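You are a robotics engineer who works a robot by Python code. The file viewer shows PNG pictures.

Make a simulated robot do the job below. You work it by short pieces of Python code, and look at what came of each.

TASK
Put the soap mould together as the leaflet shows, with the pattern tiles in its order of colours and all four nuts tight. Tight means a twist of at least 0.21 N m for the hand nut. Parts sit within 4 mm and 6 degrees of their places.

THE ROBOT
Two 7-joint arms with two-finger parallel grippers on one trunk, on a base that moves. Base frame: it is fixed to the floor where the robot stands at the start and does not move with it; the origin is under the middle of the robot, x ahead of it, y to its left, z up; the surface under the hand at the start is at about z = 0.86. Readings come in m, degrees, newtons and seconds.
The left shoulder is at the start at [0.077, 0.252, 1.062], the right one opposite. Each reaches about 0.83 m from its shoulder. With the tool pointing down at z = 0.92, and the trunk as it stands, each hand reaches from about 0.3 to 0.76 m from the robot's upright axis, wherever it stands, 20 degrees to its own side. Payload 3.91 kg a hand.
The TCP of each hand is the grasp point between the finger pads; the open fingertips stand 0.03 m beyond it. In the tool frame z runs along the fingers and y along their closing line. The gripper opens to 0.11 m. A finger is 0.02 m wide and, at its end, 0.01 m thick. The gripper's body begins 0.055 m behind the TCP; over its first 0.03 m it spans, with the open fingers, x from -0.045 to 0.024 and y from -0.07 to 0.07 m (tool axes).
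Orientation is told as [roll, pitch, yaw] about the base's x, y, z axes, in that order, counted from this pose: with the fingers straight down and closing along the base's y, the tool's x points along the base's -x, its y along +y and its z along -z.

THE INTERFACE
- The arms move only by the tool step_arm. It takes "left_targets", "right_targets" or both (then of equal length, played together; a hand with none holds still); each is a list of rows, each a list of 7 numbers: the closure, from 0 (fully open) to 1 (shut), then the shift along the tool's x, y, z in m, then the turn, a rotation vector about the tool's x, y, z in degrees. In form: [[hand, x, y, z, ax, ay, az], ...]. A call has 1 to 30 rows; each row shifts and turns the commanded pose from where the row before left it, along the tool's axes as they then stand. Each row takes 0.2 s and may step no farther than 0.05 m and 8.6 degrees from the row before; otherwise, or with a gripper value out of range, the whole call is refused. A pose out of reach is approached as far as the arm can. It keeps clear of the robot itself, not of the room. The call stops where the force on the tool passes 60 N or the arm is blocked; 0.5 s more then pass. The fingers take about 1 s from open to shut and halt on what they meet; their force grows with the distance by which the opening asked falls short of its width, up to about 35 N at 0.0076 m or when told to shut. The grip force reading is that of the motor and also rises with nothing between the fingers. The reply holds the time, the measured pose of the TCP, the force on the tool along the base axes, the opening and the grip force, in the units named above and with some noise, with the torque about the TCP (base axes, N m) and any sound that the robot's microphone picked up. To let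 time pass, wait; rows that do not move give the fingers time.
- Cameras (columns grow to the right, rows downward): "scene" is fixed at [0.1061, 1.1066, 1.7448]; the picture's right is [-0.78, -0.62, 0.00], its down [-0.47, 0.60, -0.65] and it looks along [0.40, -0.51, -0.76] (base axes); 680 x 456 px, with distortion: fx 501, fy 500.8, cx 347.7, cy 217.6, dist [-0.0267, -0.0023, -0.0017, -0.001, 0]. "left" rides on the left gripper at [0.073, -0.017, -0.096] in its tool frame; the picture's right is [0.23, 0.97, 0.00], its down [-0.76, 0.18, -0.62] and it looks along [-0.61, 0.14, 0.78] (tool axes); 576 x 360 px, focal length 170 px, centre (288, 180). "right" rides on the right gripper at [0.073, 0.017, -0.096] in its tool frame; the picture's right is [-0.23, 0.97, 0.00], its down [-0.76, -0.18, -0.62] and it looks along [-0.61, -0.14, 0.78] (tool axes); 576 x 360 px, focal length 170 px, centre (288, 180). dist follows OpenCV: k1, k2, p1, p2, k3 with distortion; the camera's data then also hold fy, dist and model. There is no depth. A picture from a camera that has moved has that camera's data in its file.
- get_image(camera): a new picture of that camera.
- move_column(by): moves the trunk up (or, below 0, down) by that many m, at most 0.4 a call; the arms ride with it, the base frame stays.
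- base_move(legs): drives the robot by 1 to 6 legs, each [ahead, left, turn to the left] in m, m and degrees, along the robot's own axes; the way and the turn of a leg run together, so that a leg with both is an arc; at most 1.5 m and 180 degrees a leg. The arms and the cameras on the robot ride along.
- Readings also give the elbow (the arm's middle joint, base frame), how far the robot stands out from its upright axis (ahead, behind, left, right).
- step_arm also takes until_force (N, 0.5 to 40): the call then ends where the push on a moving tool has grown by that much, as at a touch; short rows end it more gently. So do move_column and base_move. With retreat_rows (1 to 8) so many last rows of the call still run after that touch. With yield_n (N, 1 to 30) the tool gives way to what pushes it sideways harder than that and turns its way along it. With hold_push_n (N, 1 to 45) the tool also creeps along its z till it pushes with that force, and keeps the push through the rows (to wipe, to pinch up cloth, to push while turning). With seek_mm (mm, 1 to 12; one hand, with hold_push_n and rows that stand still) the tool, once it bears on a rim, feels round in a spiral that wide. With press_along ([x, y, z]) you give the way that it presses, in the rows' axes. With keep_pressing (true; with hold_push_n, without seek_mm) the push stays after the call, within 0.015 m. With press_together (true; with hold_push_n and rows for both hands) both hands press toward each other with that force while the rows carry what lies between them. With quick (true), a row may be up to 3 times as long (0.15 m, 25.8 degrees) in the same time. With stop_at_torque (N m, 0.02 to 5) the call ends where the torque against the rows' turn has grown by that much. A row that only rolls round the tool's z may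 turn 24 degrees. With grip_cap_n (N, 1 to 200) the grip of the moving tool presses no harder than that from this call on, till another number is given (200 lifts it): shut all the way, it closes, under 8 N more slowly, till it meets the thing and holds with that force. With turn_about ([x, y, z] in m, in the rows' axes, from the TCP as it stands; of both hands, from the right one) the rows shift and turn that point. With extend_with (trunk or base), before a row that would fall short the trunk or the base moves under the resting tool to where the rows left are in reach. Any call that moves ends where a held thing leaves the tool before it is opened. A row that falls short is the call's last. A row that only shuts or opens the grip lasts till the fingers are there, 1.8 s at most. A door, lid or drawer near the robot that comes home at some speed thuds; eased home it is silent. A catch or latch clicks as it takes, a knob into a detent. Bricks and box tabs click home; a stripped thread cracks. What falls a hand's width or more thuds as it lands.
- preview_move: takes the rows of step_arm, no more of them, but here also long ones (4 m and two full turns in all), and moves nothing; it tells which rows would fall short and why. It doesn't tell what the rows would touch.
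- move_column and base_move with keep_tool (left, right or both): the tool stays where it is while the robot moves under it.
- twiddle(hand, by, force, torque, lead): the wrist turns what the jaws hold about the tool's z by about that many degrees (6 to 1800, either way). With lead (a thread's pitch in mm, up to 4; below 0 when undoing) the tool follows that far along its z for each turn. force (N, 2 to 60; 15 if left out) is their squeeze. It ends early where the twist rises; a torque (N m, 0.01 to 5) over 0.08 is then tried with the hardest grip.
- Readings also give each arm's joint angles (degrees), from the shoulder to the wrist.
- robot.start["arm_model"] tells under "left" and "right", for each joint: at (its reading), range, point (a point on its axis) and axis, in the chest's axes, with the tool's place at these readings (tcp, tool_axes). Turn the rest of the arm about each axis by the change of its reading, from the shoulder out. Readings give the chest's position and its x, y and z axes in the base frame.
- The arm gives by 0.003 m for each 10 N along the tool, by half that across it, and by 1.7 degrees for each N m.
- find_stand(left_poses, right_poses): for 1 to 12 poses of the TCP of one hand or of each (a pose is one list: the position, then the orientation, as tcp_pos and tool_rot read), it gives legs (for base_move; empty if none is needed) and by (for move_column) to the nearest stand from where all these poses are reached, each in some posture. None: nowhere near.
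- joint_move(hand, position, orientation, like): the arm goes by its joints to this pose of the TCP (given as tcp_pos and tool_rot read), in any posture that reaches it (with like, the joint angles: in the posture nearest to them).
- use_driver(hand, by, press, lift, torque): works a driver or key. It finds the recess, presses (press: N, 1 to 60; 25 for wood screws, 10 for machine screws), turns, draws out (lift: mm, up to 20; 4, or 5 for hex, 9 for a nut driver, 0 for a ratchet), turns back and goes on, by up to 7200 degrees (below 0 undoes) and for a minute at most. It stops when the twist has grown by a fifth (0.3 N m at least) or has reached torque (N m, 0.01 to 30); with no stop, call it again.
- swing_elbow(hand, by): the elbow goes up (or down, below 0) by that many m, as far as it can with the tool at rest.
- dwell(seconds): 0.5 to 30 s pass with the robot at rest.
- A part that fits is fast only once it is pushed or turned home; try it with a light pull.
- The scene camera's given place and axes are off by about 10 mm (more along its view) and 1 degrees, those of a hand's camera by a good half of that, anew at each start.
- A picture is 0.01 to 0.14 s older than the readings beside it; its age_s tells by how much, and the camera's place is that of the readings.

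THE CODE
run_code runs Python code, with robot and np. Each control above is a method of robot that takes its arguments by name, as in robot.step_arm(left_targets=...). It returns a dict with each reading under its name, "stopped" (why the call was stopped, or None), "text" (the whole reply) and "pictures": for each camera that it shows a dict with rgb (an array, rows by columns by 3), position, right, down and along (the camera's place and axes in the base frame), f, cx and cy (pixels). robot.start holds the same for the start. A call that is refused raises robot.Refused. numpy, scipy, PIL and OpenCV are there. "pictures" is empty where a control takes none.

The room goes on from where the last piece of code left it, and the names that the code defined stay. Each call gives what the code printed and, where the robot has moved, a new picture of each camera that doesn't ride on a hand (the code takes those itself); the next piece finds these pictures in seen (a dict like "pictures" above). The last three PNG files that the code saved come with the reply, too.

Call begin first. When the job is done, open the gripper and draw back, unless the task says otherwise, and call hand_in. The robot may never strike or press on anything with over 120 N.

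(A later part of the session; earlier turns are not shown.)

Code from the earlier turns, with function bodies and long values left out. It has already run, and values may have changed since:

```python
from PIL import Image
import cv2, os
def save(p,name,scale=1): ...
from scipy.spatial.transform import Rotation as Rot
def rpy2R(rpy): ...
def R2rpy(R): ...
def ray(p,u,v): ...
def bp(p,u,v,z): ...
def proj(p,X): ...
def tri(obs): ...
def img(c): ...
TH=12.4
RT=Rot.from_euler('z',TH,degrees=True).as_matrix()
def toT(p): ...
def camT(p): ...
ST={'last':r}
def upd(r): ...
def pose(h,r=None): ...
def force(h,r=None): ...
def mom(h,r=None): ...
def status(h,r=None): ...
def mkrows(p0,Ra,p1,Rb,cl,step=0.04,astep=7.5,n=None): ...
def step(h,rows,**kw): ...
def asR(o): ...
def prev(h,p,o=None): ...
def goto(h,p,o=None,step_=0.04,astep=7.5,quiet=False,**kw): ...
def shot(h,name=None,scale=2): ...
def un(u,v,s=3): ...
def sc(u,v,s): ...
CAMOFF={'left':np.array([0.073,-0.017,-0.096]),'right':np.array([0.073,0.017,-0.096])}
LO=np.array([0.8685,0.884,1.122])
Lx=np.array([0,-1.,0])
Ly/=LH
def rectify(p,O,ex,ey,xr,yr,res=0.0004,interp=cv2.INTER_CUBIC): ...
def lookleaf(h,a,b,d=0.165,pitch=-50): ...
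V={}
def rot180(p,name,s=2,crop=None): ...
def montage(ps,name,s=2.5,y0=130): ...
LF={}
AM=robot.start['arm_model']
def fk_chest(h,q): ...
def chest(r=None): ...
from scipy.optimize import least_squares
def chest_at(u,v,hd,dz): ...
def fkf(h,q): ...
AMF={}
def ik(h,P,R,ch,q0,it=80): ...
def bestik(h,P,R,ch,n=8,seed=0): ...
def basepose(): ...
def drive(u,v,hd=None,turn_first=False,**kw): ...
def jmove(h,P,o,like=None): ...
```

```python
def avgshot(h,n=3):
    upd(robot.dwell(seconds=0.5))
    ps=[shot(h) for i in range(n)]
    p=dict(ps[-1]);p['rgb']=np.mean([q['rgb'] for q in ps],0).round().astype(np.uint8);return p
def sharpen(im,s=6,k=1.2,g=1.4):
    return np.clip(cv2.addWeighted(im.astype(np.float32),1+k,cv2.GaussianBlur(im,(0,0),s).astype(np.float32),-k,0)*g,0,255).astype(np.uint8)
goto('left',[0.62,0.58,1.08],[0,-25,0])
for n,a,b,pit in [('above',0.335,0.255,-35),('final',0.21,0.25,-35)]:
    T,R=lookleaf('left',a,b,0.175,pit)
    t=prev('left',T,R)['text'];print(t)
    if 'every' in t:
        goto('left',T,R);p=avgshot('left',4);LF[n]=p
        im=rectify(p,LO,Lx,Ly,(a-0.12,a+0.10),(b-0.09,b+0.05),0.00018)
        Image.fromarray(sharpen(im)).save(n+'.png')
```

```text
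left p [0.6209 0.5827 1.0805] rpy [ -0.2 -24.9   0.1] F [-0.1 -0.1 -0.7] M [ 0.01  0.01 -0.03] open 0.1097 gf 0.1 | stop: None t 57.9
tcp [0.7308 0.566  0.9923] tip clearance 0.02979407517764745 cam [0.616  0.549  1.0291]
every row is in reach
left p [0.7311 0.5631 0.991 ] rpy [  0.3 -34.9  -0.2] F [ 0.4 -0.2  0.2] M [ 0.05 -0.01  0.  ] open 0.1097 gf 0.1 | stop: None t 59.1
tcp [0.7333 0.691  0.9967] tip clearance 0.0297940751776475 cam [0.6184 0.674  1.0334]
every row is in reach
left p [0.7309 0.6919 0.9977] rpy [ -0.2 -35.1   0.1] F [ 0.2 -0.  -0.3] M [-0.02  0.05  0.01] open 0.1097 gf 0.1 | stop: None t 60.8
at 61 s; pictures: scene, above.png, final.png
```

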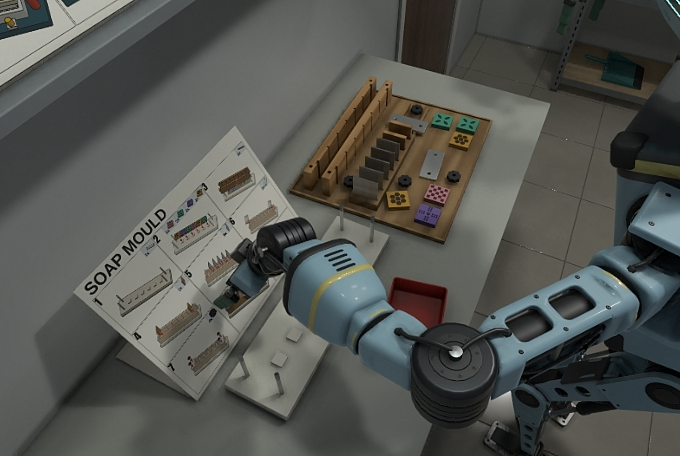

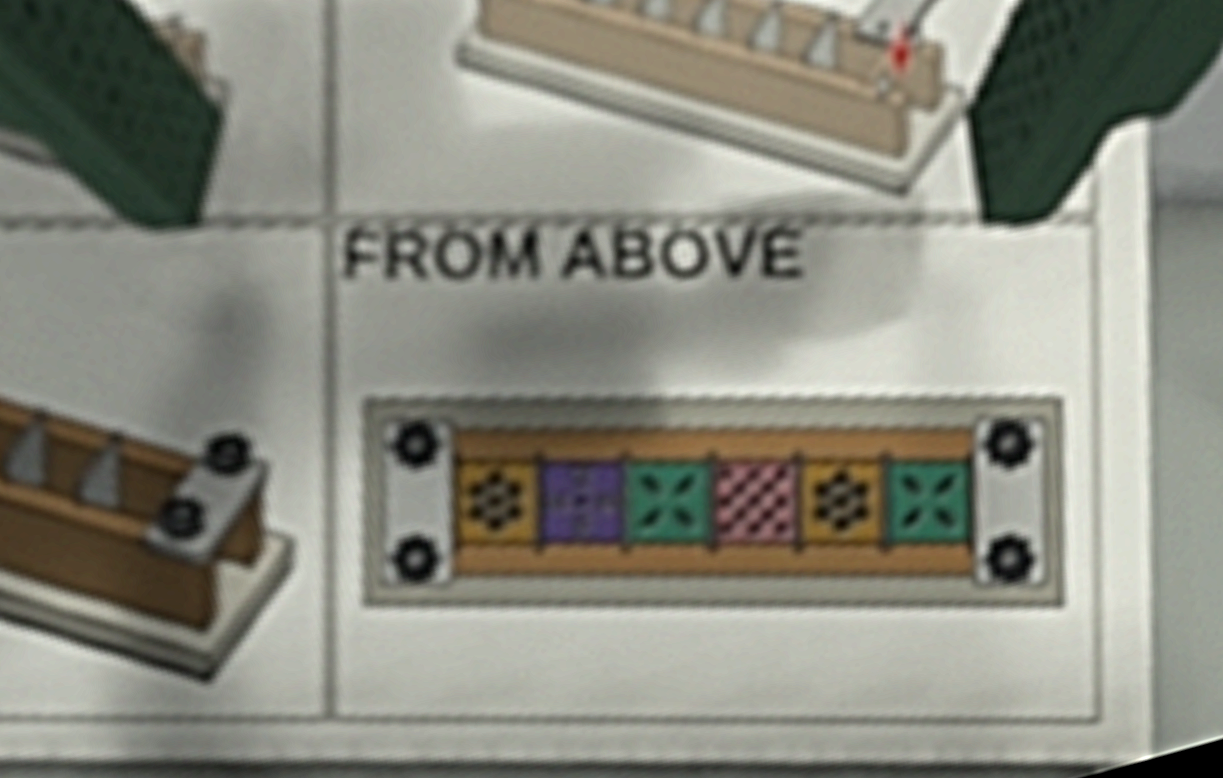

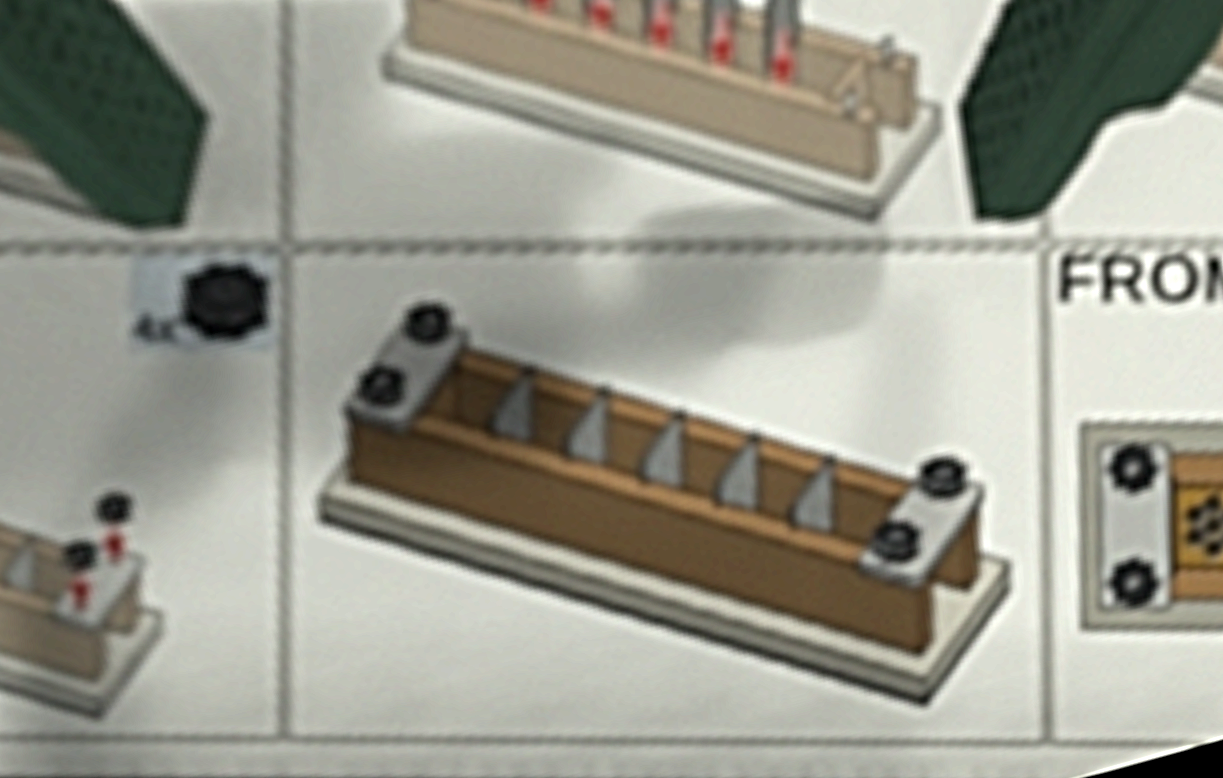

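```python
goto('left',[0.60,0.60,1.08],[0,-10,0])
goto('left',[0.52,0.30,1.06],[0,0,0])
CV=[]
def toolfor(target,o,d,h='left',back=-0.2):
    R=rpy2R(o);view=R@np.array([back,0.1*(1 if h=='left' else -1),1.]);view/=np.linalg.norm(view)
    return np.array(target)-view*d-R@CAMOFF[h]
tg=[0.53,0.29,0.88]
plan=[([0,0,0],0.26),([0,20,0],0.26),([0,-20,0],0.27),([20,0,0],0.26),([-20,0,0],0.27),([0,0,45],0.25),([0,0,75],0.30),([0,0,-45],0.25),([0,0,-90],0.25),([-15,0,-90],0.28),([15,0,-90],0.26),([0,0,-135],0.26),([0,0,-175],0.26),([0,0,-90],0.33)]
for o,d in plan:
    T=toolfor(tg,o,d)
    t=prev('left',T,o)['text']
    if 'every' not in t: print(o,T,t[:150]);continue
    goto('left',T,o,quiet=True);CV.append(avgshot('left',2));print(o,np.round(T,3),ST['last']['left_joint angles'])
def grid(ps,name,cols=3,s=1):
    ims=[np.array(Image.fromarray(p['rgb']).rotate(180))[130:] for p in ps]
    while len(ims)%cols: ims.append(ims[0]*0)
    im=Image.fromarray(np.vstack([np.hstack(ims[i:i+cols]) for i in range(0,len(ims),cols)]))
    im.resize((int(im.width*s),int(im.height*s)),Image.LANCZOS).save(name)
grid(CV,'a.png')
```

```text
left p [0.6013 0.6029 1.0802] rpy [ -0.1 -10.3  -0.1] F [-0.6 -1.2  0.3] M [0.02 0.03 0.04] open 0.1097 gf 0.1 | stop: None t 62.7
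left p [0.5208 0.3002 1.0593] rpy [-0.1  0.4  0. ] F [ 0.1  0.4 -0.7] M [-0.02 -0.01 -0.01] open 0.1097 gf 0.1 | stop: None t 64.8
[0, 0, 0] [0.552 0.282 1.038] [118.9, 28.1, -94.0, 92.3, 96.6, -89.4, 79.0]
[0, 20, 0] [0.605 0.282 1.021] [113.0, 16.8, -91.5, 56.1, 108.5, -101.8, 56.0]
[0, -20, 0] [0.492 0.281 1.044] [124.4, 29.5, -98.7, 116.6, 79.7, -86.8, 102.5]
[20, 0, 0] [0.552 0.228 1.025] [118.9, 6.3, -101.6, 69.6, 96.9, -102.8, 76.7]
[-20, 0, 0] [0.55  0.339 1.041] [113.5, 48.1, -88.4, 104.6, 99.2, -73.6, 70.8]
[0, 0, 45] [0.552 0.302 1.028] [118.6, 31.5, -95.8, 95.1, 96.4, -87.7, 123.4]
[0, 0, 75] [0.546 0.301 1.077] [124.6, 31.1, -95.1, 94.6, 101.5, -90.9, 153.0]
[0, 0, -45] [0.542 0.268 1.028] [116.1, 26.2, -91.7, 91.8, 94.7, -90.4, 35.4]
[0, 0, -90] [0.523 0.266 1.028] [116.1, 26.6, -91.7, 96.2, 94.6, -90.2, -5.2]
[-15, 0, -90] [0.566 0.272 1.054] [115.1, 21.7, -88.0, 73.5, 106.5, -99.9, -21.6]
[15, 0, -90] [0.481 0.268 1.03 ] [119.2, 27.5, -94.9, 113.8, 81.9, -89.5, 11.7]
[0, 0, -135] [0.508 0.28  1.038] [117.0, 29.6, -91.5, 101.3, 95.5, -90.0, -48.4]
[0, 0, -175] [0.507 0.296 1.038] [115.8, 32.1, -90.2, 103.0, 94.8, -91.6, -89.4]
[0, 0, -90] [0.515 0.281 1.106] [124.8, 28.4, -90.9, 96.9, 103.1, -94.5, -5.7]
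at 96 s; pictures: scene, a.png
```

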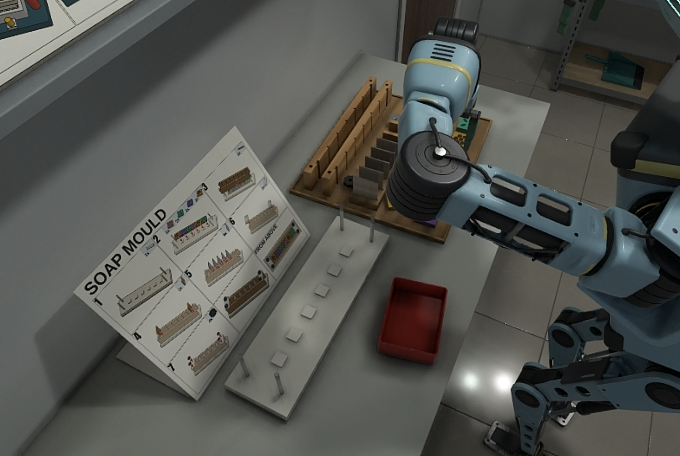

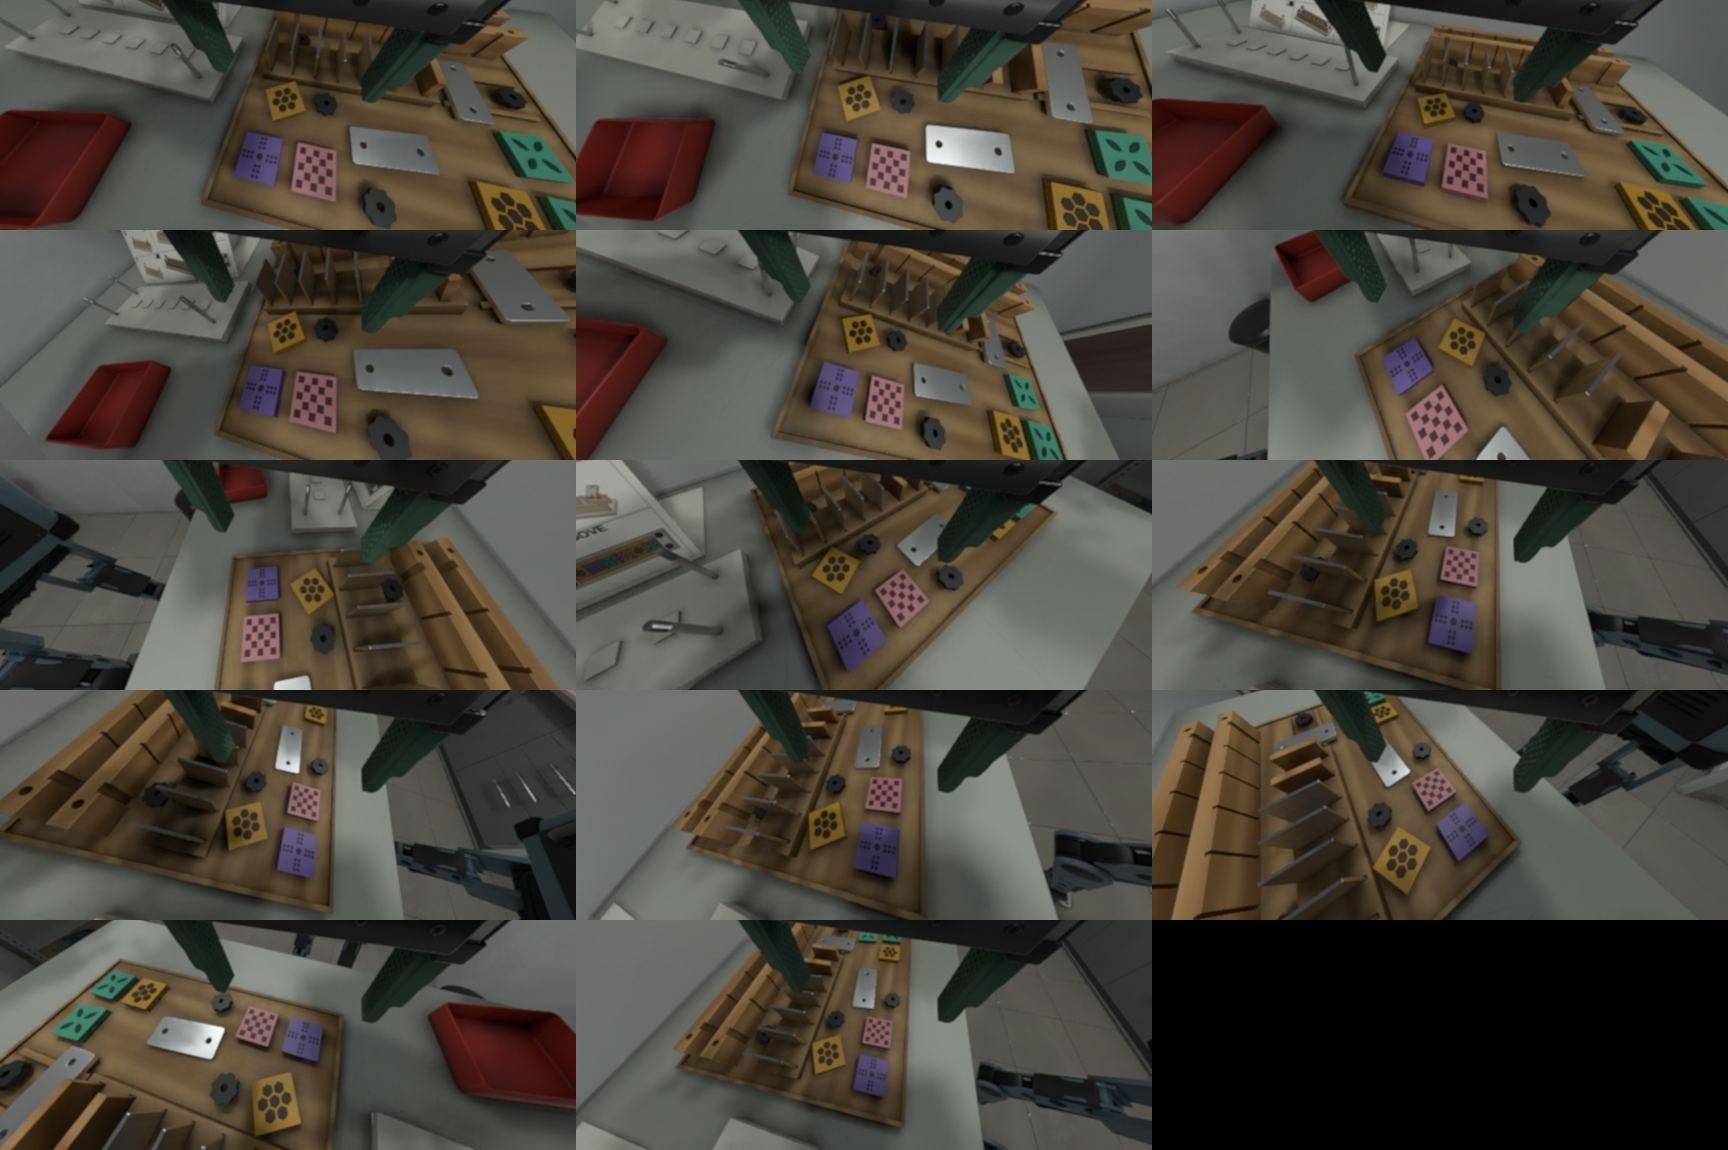

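```python
CAL={'left':np.zeros(6),'right':np.zeros(6)}
def corr(p,x=None):
    if 'hand' not in p: return p
    x=CAL[p['hand']] if x is None else x
    q=dict(p)
    if 'raw' not in q: q['raw']=(p['position'],p['right'],p['down'],p['along'])
    o,a,b,c=q['raw'];M=np.stack([a,b,c],1);U,_,Vt=np.linalg.svd(M);M=U@Vt
    q['position']=o+M@x[:3];M2=M@Rot.from_rotvec(x[3:6]).as_matrix()
    q['right'],q['down'],q['along']=M2.T
    if len(x)>6: q['f']=170*(1+x[6])
    return q
def top(p,z,u0,v0,hu,hv=None,res=0.0004):
    hv=hv or hu
    return rectify(p,[u0+hu,v0+hv,z],[0,-1,0],[-1,0,0],(0,2*hv-1e-9),(0,2*hu-1e-9),res)
def gridlines(im,u0,v0,hu,hv,res,d=0.02):
    im=np.ascontiguousarray(im)
    for u in np.arange(np.ceil((u0-hu)/d)*d,u0+hu,d):
        y=int(round((u0+hu-u)/res));cv2.line(im,(0,y),(12,y),(255,255,0),1);cv2.putText(im,'%.3f'%u,(14,y+4),0,0.4,(255,255,0),1)
    for v in np.arange(np.ceil((v0-hv)/d)*d,v0+hv,d):
        x=int(round((v0+hv-v)/res));cv2.line(im,(x,0),(x,12),(255,255,0),1);cv2.putText(im,'%.3f'%v,(x-18,24),0,0.4,(255,255,0),1)
    return im
im=np.vstack([gridlines(top(q,0.879,0.56,0.15,0.13,0.27,0.0004),0.56,0.15,0.13,0.27,0.0004) for q in [CV[1],V['t1']]])
Image.fromarray(im).save('a.png')
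```

```text
at 96 s; pictures: a.png
```

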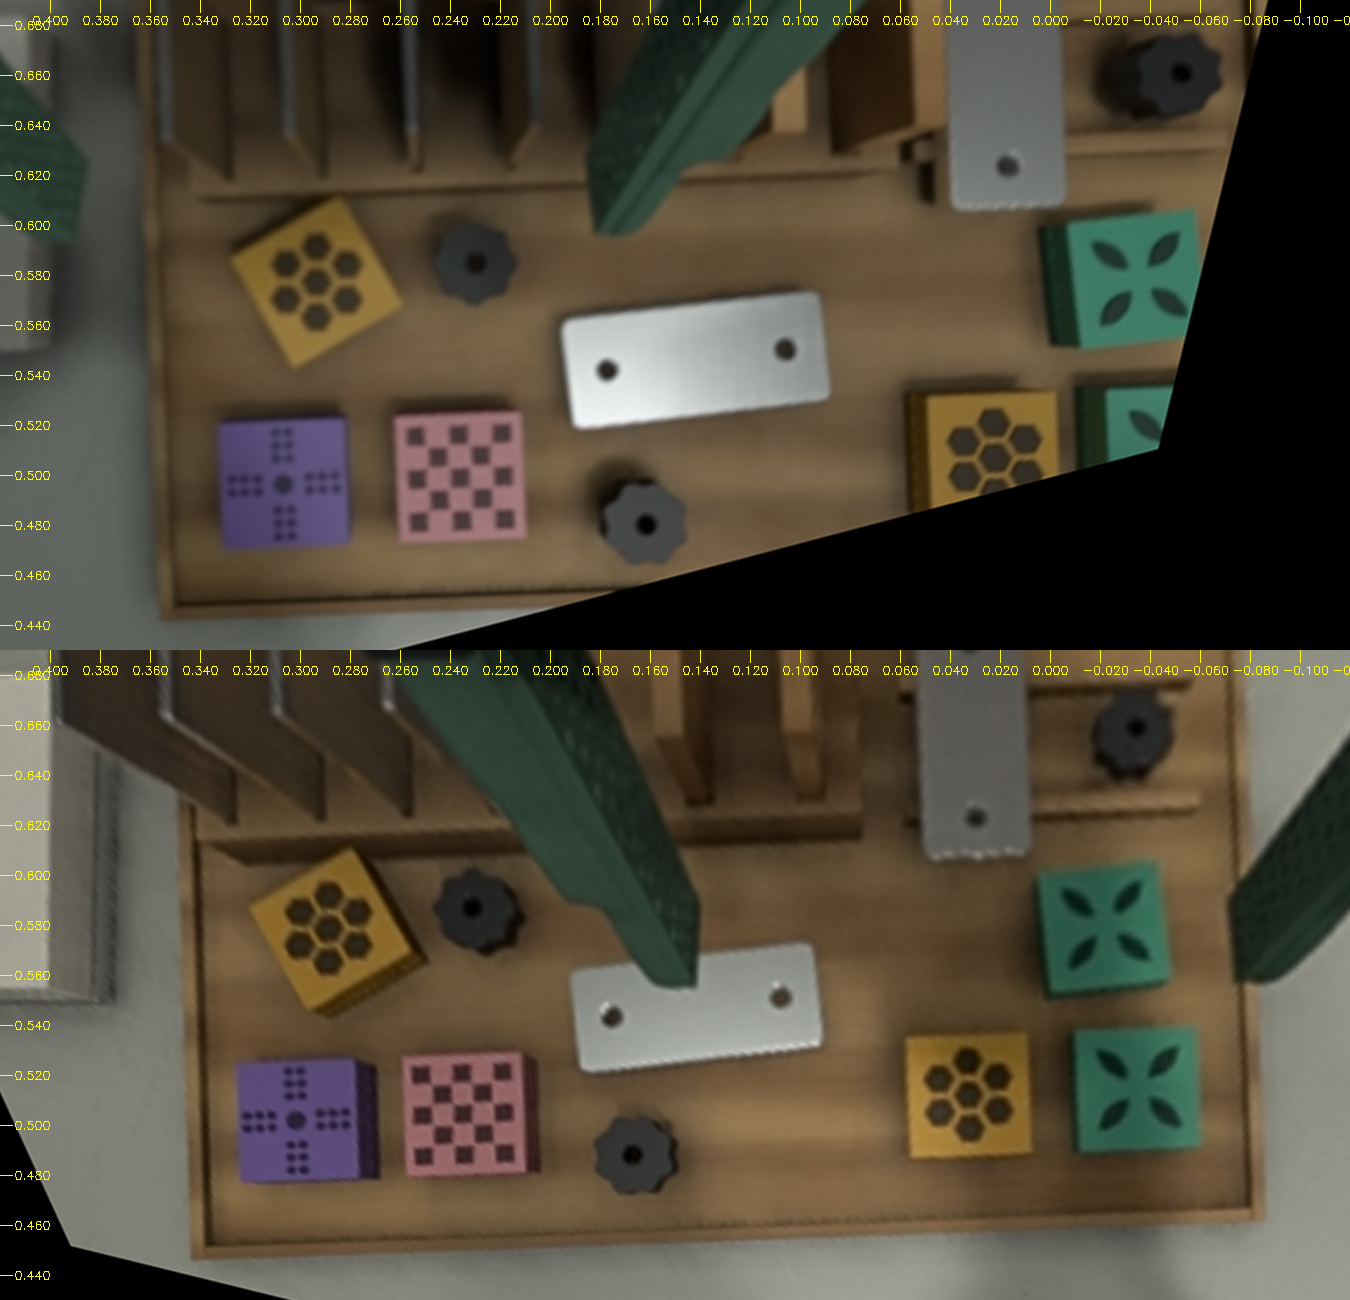

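```python
from scipy.optimize import minimize
from scipy.ndimage import map_coordinates, gaussian_filter
def gray(p):
    if 'g' not in p: p['g']=p['rgb'].astype(np.float32).mean(2)
    return p['g']
def samp(p,X,g=None):
    uv=proj(p,X);return map_coordinates(gray(p) if g is None else g,[uv[:,1],uv[:,0]],order=3,mode='nearest',prefilter=False)
def disk(r,d=0.0006):
    a=np.arange(-r,r+1e-9,d);X,Y=np.meshgrid(a,a);m=X**2+Y**2<=r*r;return np.stack([X[m],Y[m],0*X[m]],1)
def symc(p,c,r=0.021,d=0.0007):
    D=disk(r,d);D=D[(D[:,0]>1e-9)]
    A=np.c_[np.ones(len(D)),D[:,:2]]
    def res(x):
        cc=np.array(c)+[x[0]/1e3,x[1]/1e3,0];a=samp(p,cc+D);b=samp(p,cc-D);e=np.log(a+5)-np.log(b+5)
        return e-A@np.linalg.lstsq(A,e,rcond=None)[0]
    s=least_squares(res,[0,0],diff_step=None,x_scale=1,jac=lambda x:np.stack([(res(x+np.array(k)*0.1)-res(x-np.array(k)*0.1))/0.2 for k in [(1,0),(0,1)]],1))
    cc=np.array(c)+[s.x[0]/1e3,s.x[1]/1e3,0]
    return cc,np.sqrt(np.mean(s.fun**2))/np.std(np.log(samp(p,cc+D)+5))
def inview(p,X,m=4):
    uv=proj(p,X);d=(np.atleast_2d(X)-p['position'])@p['along']
    return bool(np.all((uv[:,0]>m)&(uv[:,0]<575-m)&(uv[:,1]>m)&(uv[:,1]<359-m)&(d>0)))
TILES={'purple':[0.4965,0.307,0.879],'pink':[0.4995,0.2365,0.879],'y1':[0.5775,0.2935,0.879],'y2':[0.512,0.032,0.879],'g1':[0.5805,-0.021,0.879],'g2':[0.515,-0.035,0.879]}
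TEMPL={}
for n,c in TILES.items():
    q=CV[1] if n in('purple','pink','y1') else V['t1']
    cc,e=symc(q,c);TILES[n]=cc;TEMPL[n]=top(q,cc[2],cc[0],cc[1],0.022,res=0.0005)
def findtile(p,n,c=None,S=0.018,minsc=0.6):
    c=np.array(TILES[n] if c is None else c)
    if not inview(p,c+np.array([[1,1,0],[1,-1,0],[-1,1,0],[-1,-1,0]])*0.017,0): return None
    im=top(p,c[2],c[0],c[1],0.022+S,res=0.0005)
    m=cv2.matchTemplate(im,TEMPL[n],cv2.TM_CCOEFF_NORMED);_,sc_,_,loc=cv2.minMaxLoc(m)
    if sc_<minsc: return None
    c0=c+[S-loc[1]*0.0005,S-loc[0]*0.0005,0]
    cc,e=symc(p,c0)
    if e>0.45 or np.linalg.norm(cc-c0)>0.003: return None
    return cc,e
def collect(views):
    obs=[]
    for i,p0 in enumerate(views):
        p=corr(p0)
        for n in TILES:
            f=findtile(p,n)
            if f is not None: obs.append((i,n,proj(p,f[0])[0],f[1]))
    return obs
def ba(views,obs,h,nf=6,prior=True):
    names=sorted(set(o[1] for o in obs))
    def res(x):
        cs=[corr(p,x[:nf]) for p in views];P=dict(zip(names,x[nf:].reshape(-1,3)))
        r=[proj(cs[i],P[n])[0]-uv for i,n,uv,e in obs]
        return np.r_[np.concatenate(r),x[:3]/0.006*0.2,x[3:6]/0.012*0.2]
    x0=np.r_[np.r_[CAL[h],0][:nf],np.concatenate([TILES[n] for n in names])]
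    s=least_squares(res,x0,loss='soft_l1',f_scale=0.4,x_scale=0.001)
    cov=np.linalg.inv(s.jac.T@s.jac)*np.mean(s.fun**2)
    print('rms',np.sqrt(np.mean(s.fun[:-6]**2)),'n',len(obs),'t mm',s.x[:3]*1e3,'rot deg',np.degrees(s.x[3:6]),s.x[6:nf],'sd',np.sqrt(np.diag(cov))[:nf]*1e3)
    return s,dict(zip(names,s.x[nf:].reshape(-1,3)))
for it in range(2):
    obs=collect(CV);s,P=ba(CV,obs,'left');CAL['left']=s.x[:6].copy();TILES.update(P)
for n in P: print(n,P[n])
for o,r in zip(obs,s.fun[:-6].reshape(-1,2)): print(o[0],o[1],np.round(r,2),round(o[3],2),end=' | ')
s7,P7=ba(CV,obs,'left',7)
```

```text
rms 0.35093009524031 n 50 t mm [3.1991 2.9373 0.4225] rot deg [-0.097   0.2226  0.711 ] [] sd [0.3394 1.7034 2.8624 2.2876 1.8283 2.1801]
code23:55: RuntimeWarning: invalid value encountered in sqrt
  print('rms',np.sqrt(np.mean(s.fun[:-6]**2)),'n',len(obs),'t mm',s.x[:3]*1e3,'rot deg',np.degrees(s.x[3:6]),s.x[6:nf],'sd',np.sqrt(np.diag(cov))[:nf]*1e3)
rms 0.362210733295939 n 51 t mm [3.0659 3.2203 0.2634] rot deg [-0.0561  0.2215  0.7701] [] sd [0.3925 2.3271 5.0494 3.033  2.7109 3.943 ]
g1 [ 0.577  -0.0273  0.8804]
g2 [ 0.3124 -1.0483  0.1623]
pink [0.5008 0.2417 0.8809]
purple [0.499  0.3122 0.8808]
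y1 [0.5795 0.2979 0.8809]
y2 [0.5072 0.0338 0.8844]
0 purple [-0.45 -0.1 ] 0.18 | 0 pink [-0.27 -0.04] 0.11 | 0 y1 [-0.24 -0.19] 0.09 | 0 g1 [0.62 0.5 ] 0.08 | 1 purple [-0.71 -0.25] 0.2 | 1 pink [-0.66 -0.34] 0.08 | 1 y1 [-0.69 -0.29] 0.13 | 1 g1 [-0.34 -0.16] 0.07 | 2 purple [-0.31  0.05] 0.16 | 2 pink [-0.27 -0.  ] 0.1 | 2 y1 [-0.21  0.06] 0.12 | 2 g1 [-0.57  0.13] 0.08 | 3 purple [-0.11  0.33] 0.17 | 3 pink [-0.06  0.29] 0.08 | 3 y1 [-0.02  0.31] 0.1 | 4 purple [ 0.32 -0.66] 0.24 | 4 pink [ 0.47 -0.77] 0.08 | 4 y1 [ 0.3 -0.7] 0.15 | 4 y2 [ 0.29 -0.12] 0.09 | 4 g1 [ 0.89 -0.51] 0.07 | 5 purple [0.41 0.05] 0.24 | 5 pink [ 0.45 -0.08] 0.07 | 5 y1 [ 0.35 -0.05] 0.08 | 6 purple [-0.28  0.59] 0.23 | 6 pink [-0.44  0.65] 0.08 | 6 y1 [-0.28  0.49] 0.08 | 7 purple [0.18 0.48] 0.26 | 7 pink [0.06 0.47] 0.1 | 7 y1 [0.11 0.64] 0.14 | 8 pink [ 0.76 -0.68] 0.1 | 8 y1 [ 0.8  -0.74] 0.19 | 9 purple [-0.02 -0.42] 0.27 | 9 pink [ 0.04 -0.11] 0.12 | 9 y1 [ 0.14 -0.22] 0.37 | 9 y2 [0.1  0.17] 0.27 | 10 purple [-0.03  0.05] 0.38 | 10 pink [-0.03  0.05] 0.1 | 10 y1 [-0.26  0.42] 0.1 | 11 purple [-0.04  0.03] 0.21 | 11 pink [0.03 0.06] 0.1 | 11 y1 [-0.07  0.18] 0.15 | 12 purple [0.11 0.04] 0.18 | 12 pink [0.03 0.12] 0.09 | 12 y1 [0.1  0.14] 0.16 | 12 y2 [-0.04  0.36] 0.11 | 12 g1 [-0.11 -0.12] 0.08 | 12 g2 [-0. -0.] 0.07 | 13 purple [ 0.02 -0.51] 0.17 | 13 pink [ 0.02 -0.15] 0.12 | 13 y1 [ 0.32 -0.23] 0.09 | 13 y2 [0.52 0.28] 0.12 | rms 0.3600909679442338 n 51 t mm [2.9517 2.8476 0.6272] rot deg [0.0052 0.26   0.7681] [0.0044] sd [0.4395 2.4082 5.0686 3.7139 2.9459 3.9026 8.1875]
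at 96 s; pictures: none, as the robot has not moved
```

```python
TILES['g2']=np.array([0.515,-0.035,0.881]);TILES['y2'][2]=0.881
P0=np.array([0.53,0.275,0.99]);o0=[0,0,-90]
goto('left',P0+[0,0,0.03],o0)
BV=[]
for d,dy in [([0,0,0.03],0),([0.03,0,0],0),([-0.03,0,0],0),([0,0.03,0],0),([0,-0.03,0],0),([0,0,-0.01],0),([0,0,0],10),([0,0,0],-10),([0,0,0.03],0)]:
    goto('left',P0+d,[0,0,-90+dy],quiet=True);goto('left',P0,o0,quiet=True)
    p=avgshot('left',2);BV.append(p);q=corr(p)
    f=[findtile(q,n) for n in ['purple','pink']]
    print(d,dy,np.round((p['tcp']-P0)*1e3,1),np.round(R2rpy(p['R']),2),[None if x is None else np.round((x[0]-TILES[n])[:2]*1e3,2) for x,n in zip(f,['purple','pink'])],ST['last']['chest position'])
rot180(BV[-1],'a.png',2)
```

```text
left p [0.5293 0.2746 1.0189] rpy [  0.   -0.1 -90.4] F [ 0.9  0.7 -0.4] M [ 0.01  0.01 -0.02] open 0.1097 gf 0.1 | stop: None t 96.7
[0, 0, 0.03] 0 [-1.2  1.2  0.3] [  0.1   0.  -89.9] [None, array([-0.35, -0.59])] [-0.0145, 0.297, 1.1985]
[0.03, 0, 0] 0 [ 0.6 -2.7 -0.4] [ -0.1   0.3 -90.3] [None, array([-0.94,  0.34])] [-0.0145, 0.297, 1.1983]
[-0.03, 0, 0] 0 [-1.2  1.6  2.5] [ -0.2   0.4 -89.8] [None, array([-0.42,  0.77])] [-0.0143, 0.2956, 1.1956]
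[0, 0.03, 0] 0 [-0.8 -0.   1.4] [  0.2  -0.3 -89.8] [None, array([ 0.12, -0.42])] [-0.0152, 0.2958, 1.1969]
[0, -0.03, 0] 0 [-1.  -1.4 -1.5] [  0.1  -0.2 -89.8] [None, array([0.35, 0.2 ])] [-0.016, 0.2968, 1.1977]
[0, 0, -0.01] 0 [-0.2 -1.7 -3.2] [ -0.1   0.2 -90.3] [None, array([ 0.12, -1.09])] [-0.0153, 0.2956, 1.1974]
[0, 0, 0] 10 [ 0.8 -0.6 -0.3] [  0.   -0.1 -89.9] [None, array([-1.28,  0.55])] [-0.0153, 0.2957, 1.1974]
[0, 0, 0] -10 [0.  1.4 0.7] [ -0.2   0.3 -90.2] [None, array([-0.43, -1.32])] [-0.0151, 0.2957, 1.1969]
[0, 0, 0.03] 0 [-0.8 -1.3 -0.3] [  0.   -0.3 -90.1] [None, array([-0.97,  0.12])] [-0.0147, 0.2955, 1.1973]
at 114 s; pictures: scene, a.png
```

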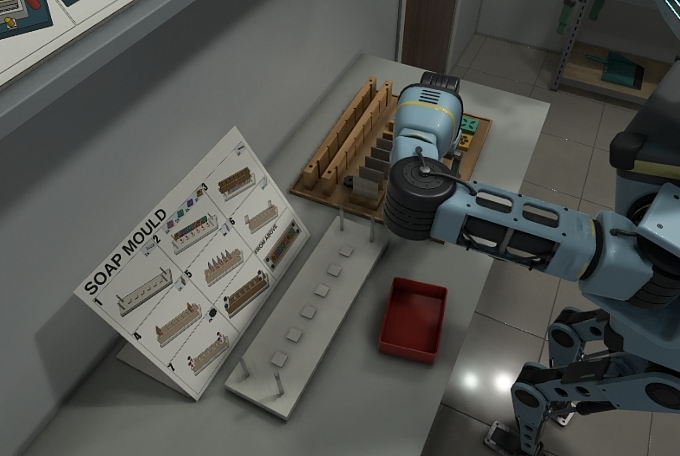

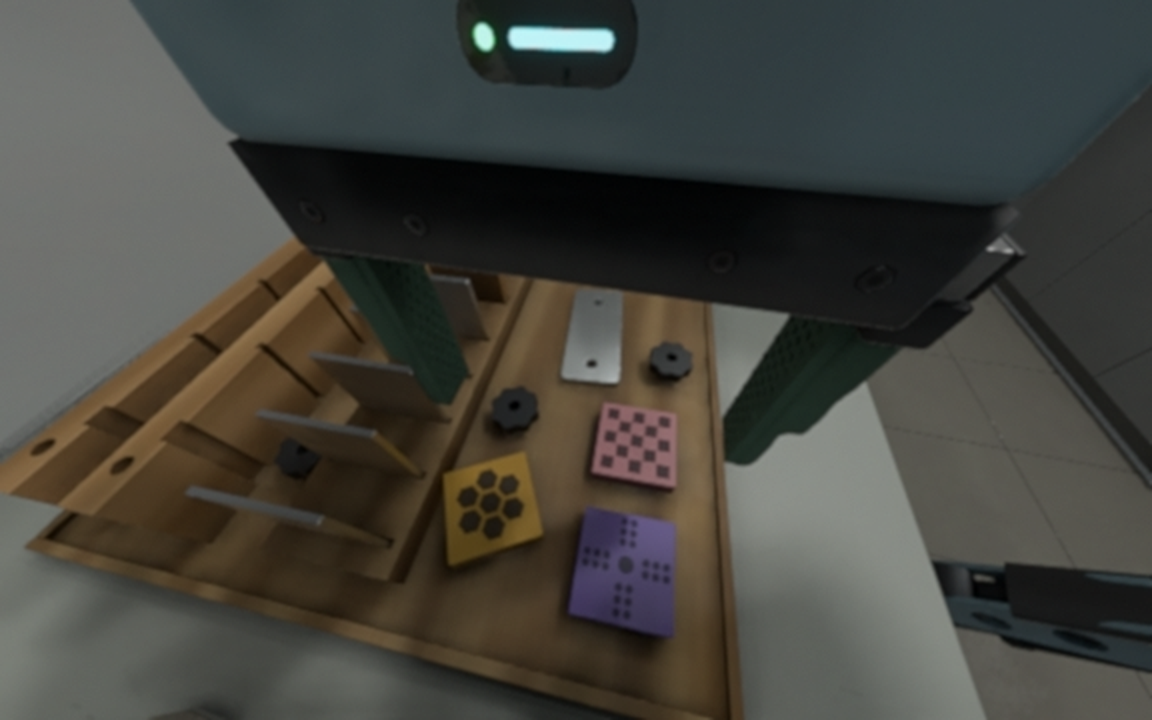

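```python
ref=corr(BV[-1])
def withpose(p,ref):
    q=dict(ref);q['rgb']=p['rgb'];q.pop('g',None);return q
for d in [[0,0,0],[0,0,-0.03],[0.03,0,0],[-0.03,0,0],[0,0.03,0],[0,-0.03,0],[0,0,0.01],[0,0,-0.03],[0.002,0,0],[-0.002,0,0],[0,0.002,0],[0,-0.002,0]]:
    d=np.array(d,float)
    step('left',[[0,*d,0,0,0]]);step('left',[[0,*(-d),0,0,0]])
    p=avgshot('left',2);q=corr(p)
    f=findtile(q,'pink');f2=findtile(withpose(p,ref),'pink')
    print(d,'read',np.round((p['tcp']-P0)*1e3,1),np.round(R2rpy(p['R']),2),'by reading',np.round((f[0]-TILES['pink'])[:2]*1e3,2),'fixed pose',np.round((f2[0]-TILES['pink'])[:2]*1e3,2),ST['last']['left_joint angles'])
```

```text
[0. 0. 0.] read [ 0.3 -2.1 -0.4] [  0.   -0.3 -90.1] by reading [-0.88  0.15] fixed pose [-0.93  0.09] [115.2, 27.3, -97.7, 95.7, 93.3, -83.8, -7.1]
[ 0.    0.   -0.03] read [ 1.2 -4.6 -0.3] [  0.   -0.2 -90.1] by reading [-0.31 -0.34] fixed pose [-1.   1.9] [114.4, 27.0, -96.8, 95.4, 92.7, -84.4, -7.0]
[0.03 0.   0.  ] read [ 0.2 -2.9 -1.2] [  0.   -0.2 -90.2] by reading [-1.34 -0.  ] fixed pose [-2.23  0.11] [114.7, 27.2, -97.3, 95.3, 92.9, -84.0, -7.3]
[-0.03  0.    0.  ] read [-0.7 -3.3 -2. ] [  0.   -0.3 -90.1] by reading [0.04 1.54] fixed pose [-0.15 -0.12] [115.0, 27.2, -97.7, 95.8, 93.1, -83.7, -6.9]
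[0.   0.03 0.  ] read [ 1.  -2.5  0.3] [  0.   -0.3 -90.1] by reading [0.05 0.93] fixed pose [-1.77  0.34] [115.2, 27.2, -97.9, 95.4, 93.3, -83.6, -7.3]
[ 0.   -0.03  0.  ] read [ 2.2 -2.8  0.3] [  0.   -0.1 -90.1] by reading [-0.34 -0.05] fixed pose [-2.11  0.87] [114.6, 27.2, -97.1, 95.3, 92.9, -84.3, -7.3]
[0.   0.   0.01] read [ 0.3 -3.5  0.4] [  0.    0.  -90.1] by reading [-0.56  1.23] fixed pose [-0.84  0.33] [114.4, 27.4, -96.8, 95.6, 92.7, -84.4, -7.1]
[ 0.    0.   -0.03] read [-0.3 -2.8 -0.3] [  0.   -0.1 -90.1] by reading [-0.71 -0.32] fixed pose [-0.38  0.11] [114.1, 27.3, -97.0, 95.6, 92.6, -84.2, -7.1]
[0.002 0.    0.   ] read [-0.6 -1.2 -1.5] [  0.    0.  -90.1] by reading [-0.66 -0.34] fixed pose [-0.21  0.15] [114.1, 27.3, -96.9, 95.6, 92.6, -84.3, -7.0]
[-0.002  0.     0.   ] read [-0.7 -2.   0.6] [  0.   -0.1 -90.1] by reading [0.02 1.76] fixed pose [-0.09  0.65] [114.1, 27.3, -96.8, 95.7, 92.6, -84.4, -7.0]
[0.    0.002 0.   ] read [-0.7 -3.1  0.4] [  0.   -0.1 -90.1] by reading [-0.73  0.55] fixed pose [-0.91  0.91] [114.1, 27.3, -96.7, 95.4, 92.6, -84.5, -7.2]
[ 0.    -0.002  0.   ] read [ 0.6 -2.3 -0.8] [  0.    0.  -90.1] by reading [-0.63  0.59] fixed pose [-0.86  0.97] [114.0, 27.3, -96.6, 95.4, 92.6, -84.5, -7.2]
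at 133 s; pictures: scene
```

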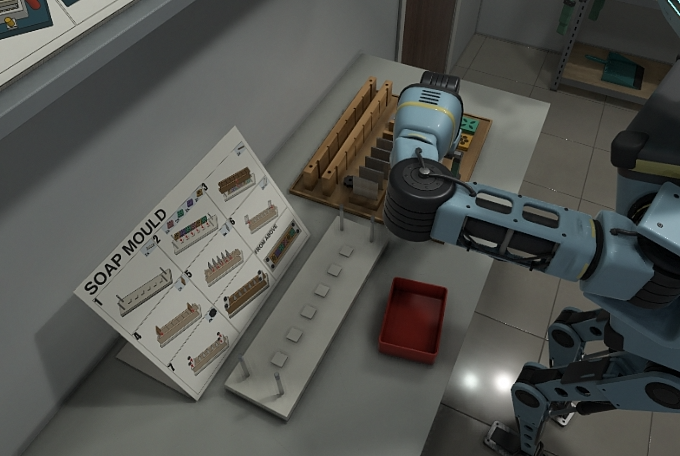

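```python
for i in range(10):
    r=step('left',[[0,0,0,0,0,0,0]]) if i<7 else upd(robot.dwell(seconds=0.5))
    p=shot('left');q=corr(p)
    c,Rc=chest();pf,Rf,_,_=fkf('left',np.array(r['left_joint angles']))
    f=findtile(q,'pink');f2=findtile(withpose(p,ref),'pink')
    camtcp=p['position']-p['R']@CAMOFF['left']
    print('tcp',np.round((p['tcp']-P0)*1e3,1),np.round(R2rpy(p['R']),2),'cam',np.round((camtcp-P0)*1e3,1),p['along'],'fk',np.round((c+Rc@pf-P0)*1e3,1),'chest',c,'byread',np.round((f[0]-TILES['pink'])[:2]*1e3,2),'true',np.round((f2[0]-TILES['pink'])[:2]*1e3,2),list(r['pictures']))
```

```text
tcp [ 0.6 -2.3 -0.8] [  0.    0.  -90.1] cam [-0.8 -2.1 -0.9] [ 0.141  -0.6092 -0.7804] fk [ 0.  -2.7  0.6] chest [0.0473 0.293  1.1995] byread [-0.71  0.59] true [-0.87  0.96] []
tcp [ 0.6 -2.3 -0.8] [  0.    0.  -90.1] cam [-0.7 -2.1 -0.9] [ 0.1411 -0.6092 -0.7804] fk [ 0.  -2.7  0.6] chest [0.0473 0.293  1.1995] byread [-0.63  0.56] true [-0.9   0.96] []
tcp [ 0.7 -2.3 -0.8] [  0.    0.  -90.1] cam [-0.7 -2.1 -0.9] [ 0.1411 -0.6092 -0.7804] fk [ 0.  -2.7  0.6] chest [0.0473 0.293  1.1995] byread [-0.62  0.57] true [-0.89  0.97] []
tcp [ 0.6 -2.3 -0.8] [  0.   -0.1 -90.1] cam [-0.7 -2.3 -0.8] [ 0.1411 -0.6092 -0.7803] fk [-0.3 -2.7  0.6] chest [0.0473 0.293  1.1995] byread [-0.62  0.58] true [-0.9   0.98] []
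tcp [ 0.6 -2.3 -0.8] [  0.    0.  -90.1] cam [-0.8 -2.1 -0.9] [ 0.1411 -0.6092 -0.7804] fk [-0.3 -2.7  0.6] chest [0.0473 0.293  1.1995] byread [-0.72  0.62] true [-0.9   0.98] []
tcp [ 0.6 -2.3 -0.8] [  0.    0.  -90.1] cam [-0.8 -2.1 -0.9] [ 0.141  -0.6092 -0.7804] fk [ 0.  -2.7  0.6] chest [0.0473 0.293  1.1995] byread [-0.71  0.63] true [-0.87  0.99] []
tcp [ 0.6 -2.3 -0.8] [  0.   -0.1 -90.1] cam [-0.8 -2.2 -0.8] [ 0.141  -0.6092 -0.7803] fk [-0.3 -2.7  0.6] chest [0.0473 0.293  1.1995] byread [-0.71  0.62] true [-0.86  0.99] []
tcp [ 0.6 -2.3 -0.8] [  0.    0.  -90.1] cam [-0.8 -2.1 -0.9] [ 0.141  -0.6092 -0.7804] fk [ 0.  -2.7  0.6] chest [0.0473 0.293  1.1995] byread [-0.72  0.62] true [-0.87  0.99] []
tcp [ 0.6 -2.3 -0.8] [  0.    0.  -90.1] cam [-0.8 -2.1 -0.9] [ 0.1411 -0.6092 -0.7804] fk [ 0.  -2.7  0.6] chest [0.0473 0.293  1.1995] byread [-0.7   0.62] true [-0.87  0.98] []
tcp [ 0.6 -2.3 -0.8] [  0.   -0.1 -90.1] cam [-0.8 -2.2 -0.8] [ 0.1411 -0.6092 -0.7804] fk [ 0.  -2.7  0.6] chest [0.0473 0.293  1.1995] byread [-0.7   0.62] true [-0.88  0.98] []
at 137 s; pictures: scene
```

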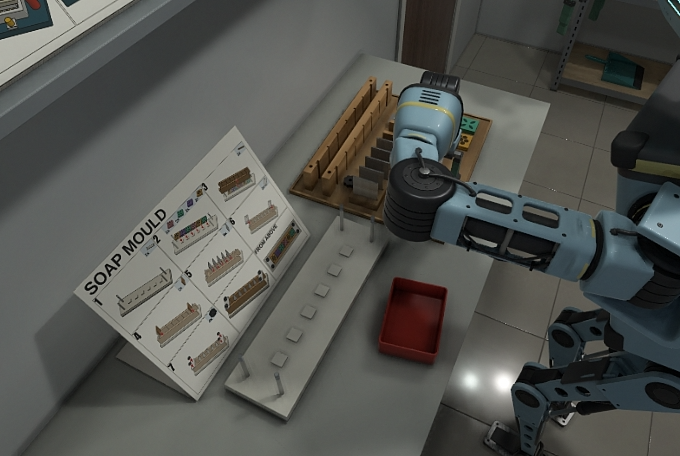

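```python
def pose3(h='left',p=None):
    return pose(h)
plan=[([0.50,0.27,0.975],[0,0,-90]),([0.50,0.30,0.975],[0,15,-90]),([0.50,0.22,0.98],[0,0,-60]),([0.53,0.24,0.98],[0,0,-10]),([0.52,0.30,0.98],[0,0,0]),([0.52,0.16,0.98],[0,0,0]),([0.56,0.14,1.0],[0,15,0]),([0.52,0.22,0.98],[0,0,40]),([0.50,0.16,1.0],[0,0,60]),([0.50,0.12,1.05],[0,0,0]),([0.50,0.12,1.0],[0,0,-60]),([0.50,0.18,1.06],[0,0,-150]),([0.48,0.27,0.98],[0,0,-160])]
for T,o in plan:
    t=prev('left',T,o)['text']
    if 'every' not in t: print(o,T,t[:150]);continue
    goto('left',T,o,quiet=True);CV.append(avgshot('left',2))
grid(CV[14:],'a.png')
goto('left',[0.50,0.33,1.05],[0,0,-90]);goto('left',[0.60,0.45,1.05],[0,0,-90])
```

```text
left p [0.5    0.3309 1.0499] rpy [ -0.1   0.1 -89.8] F [-0.7  0.5  0.8] M [0.02 0.03 0.03] open 0.1097 gf 0.0 | stop: None t 164.7
left p [0.6009 0.4488 1.0518] rpy [ -0.1   0.1 -90.3] F [-0.   0.4 -0.2] M [ 0.02 -0.01 -0.01] open 0.1097 gf 0.0 | stop: None t 165.9
at 166 s; pictures: scene, a.png
```

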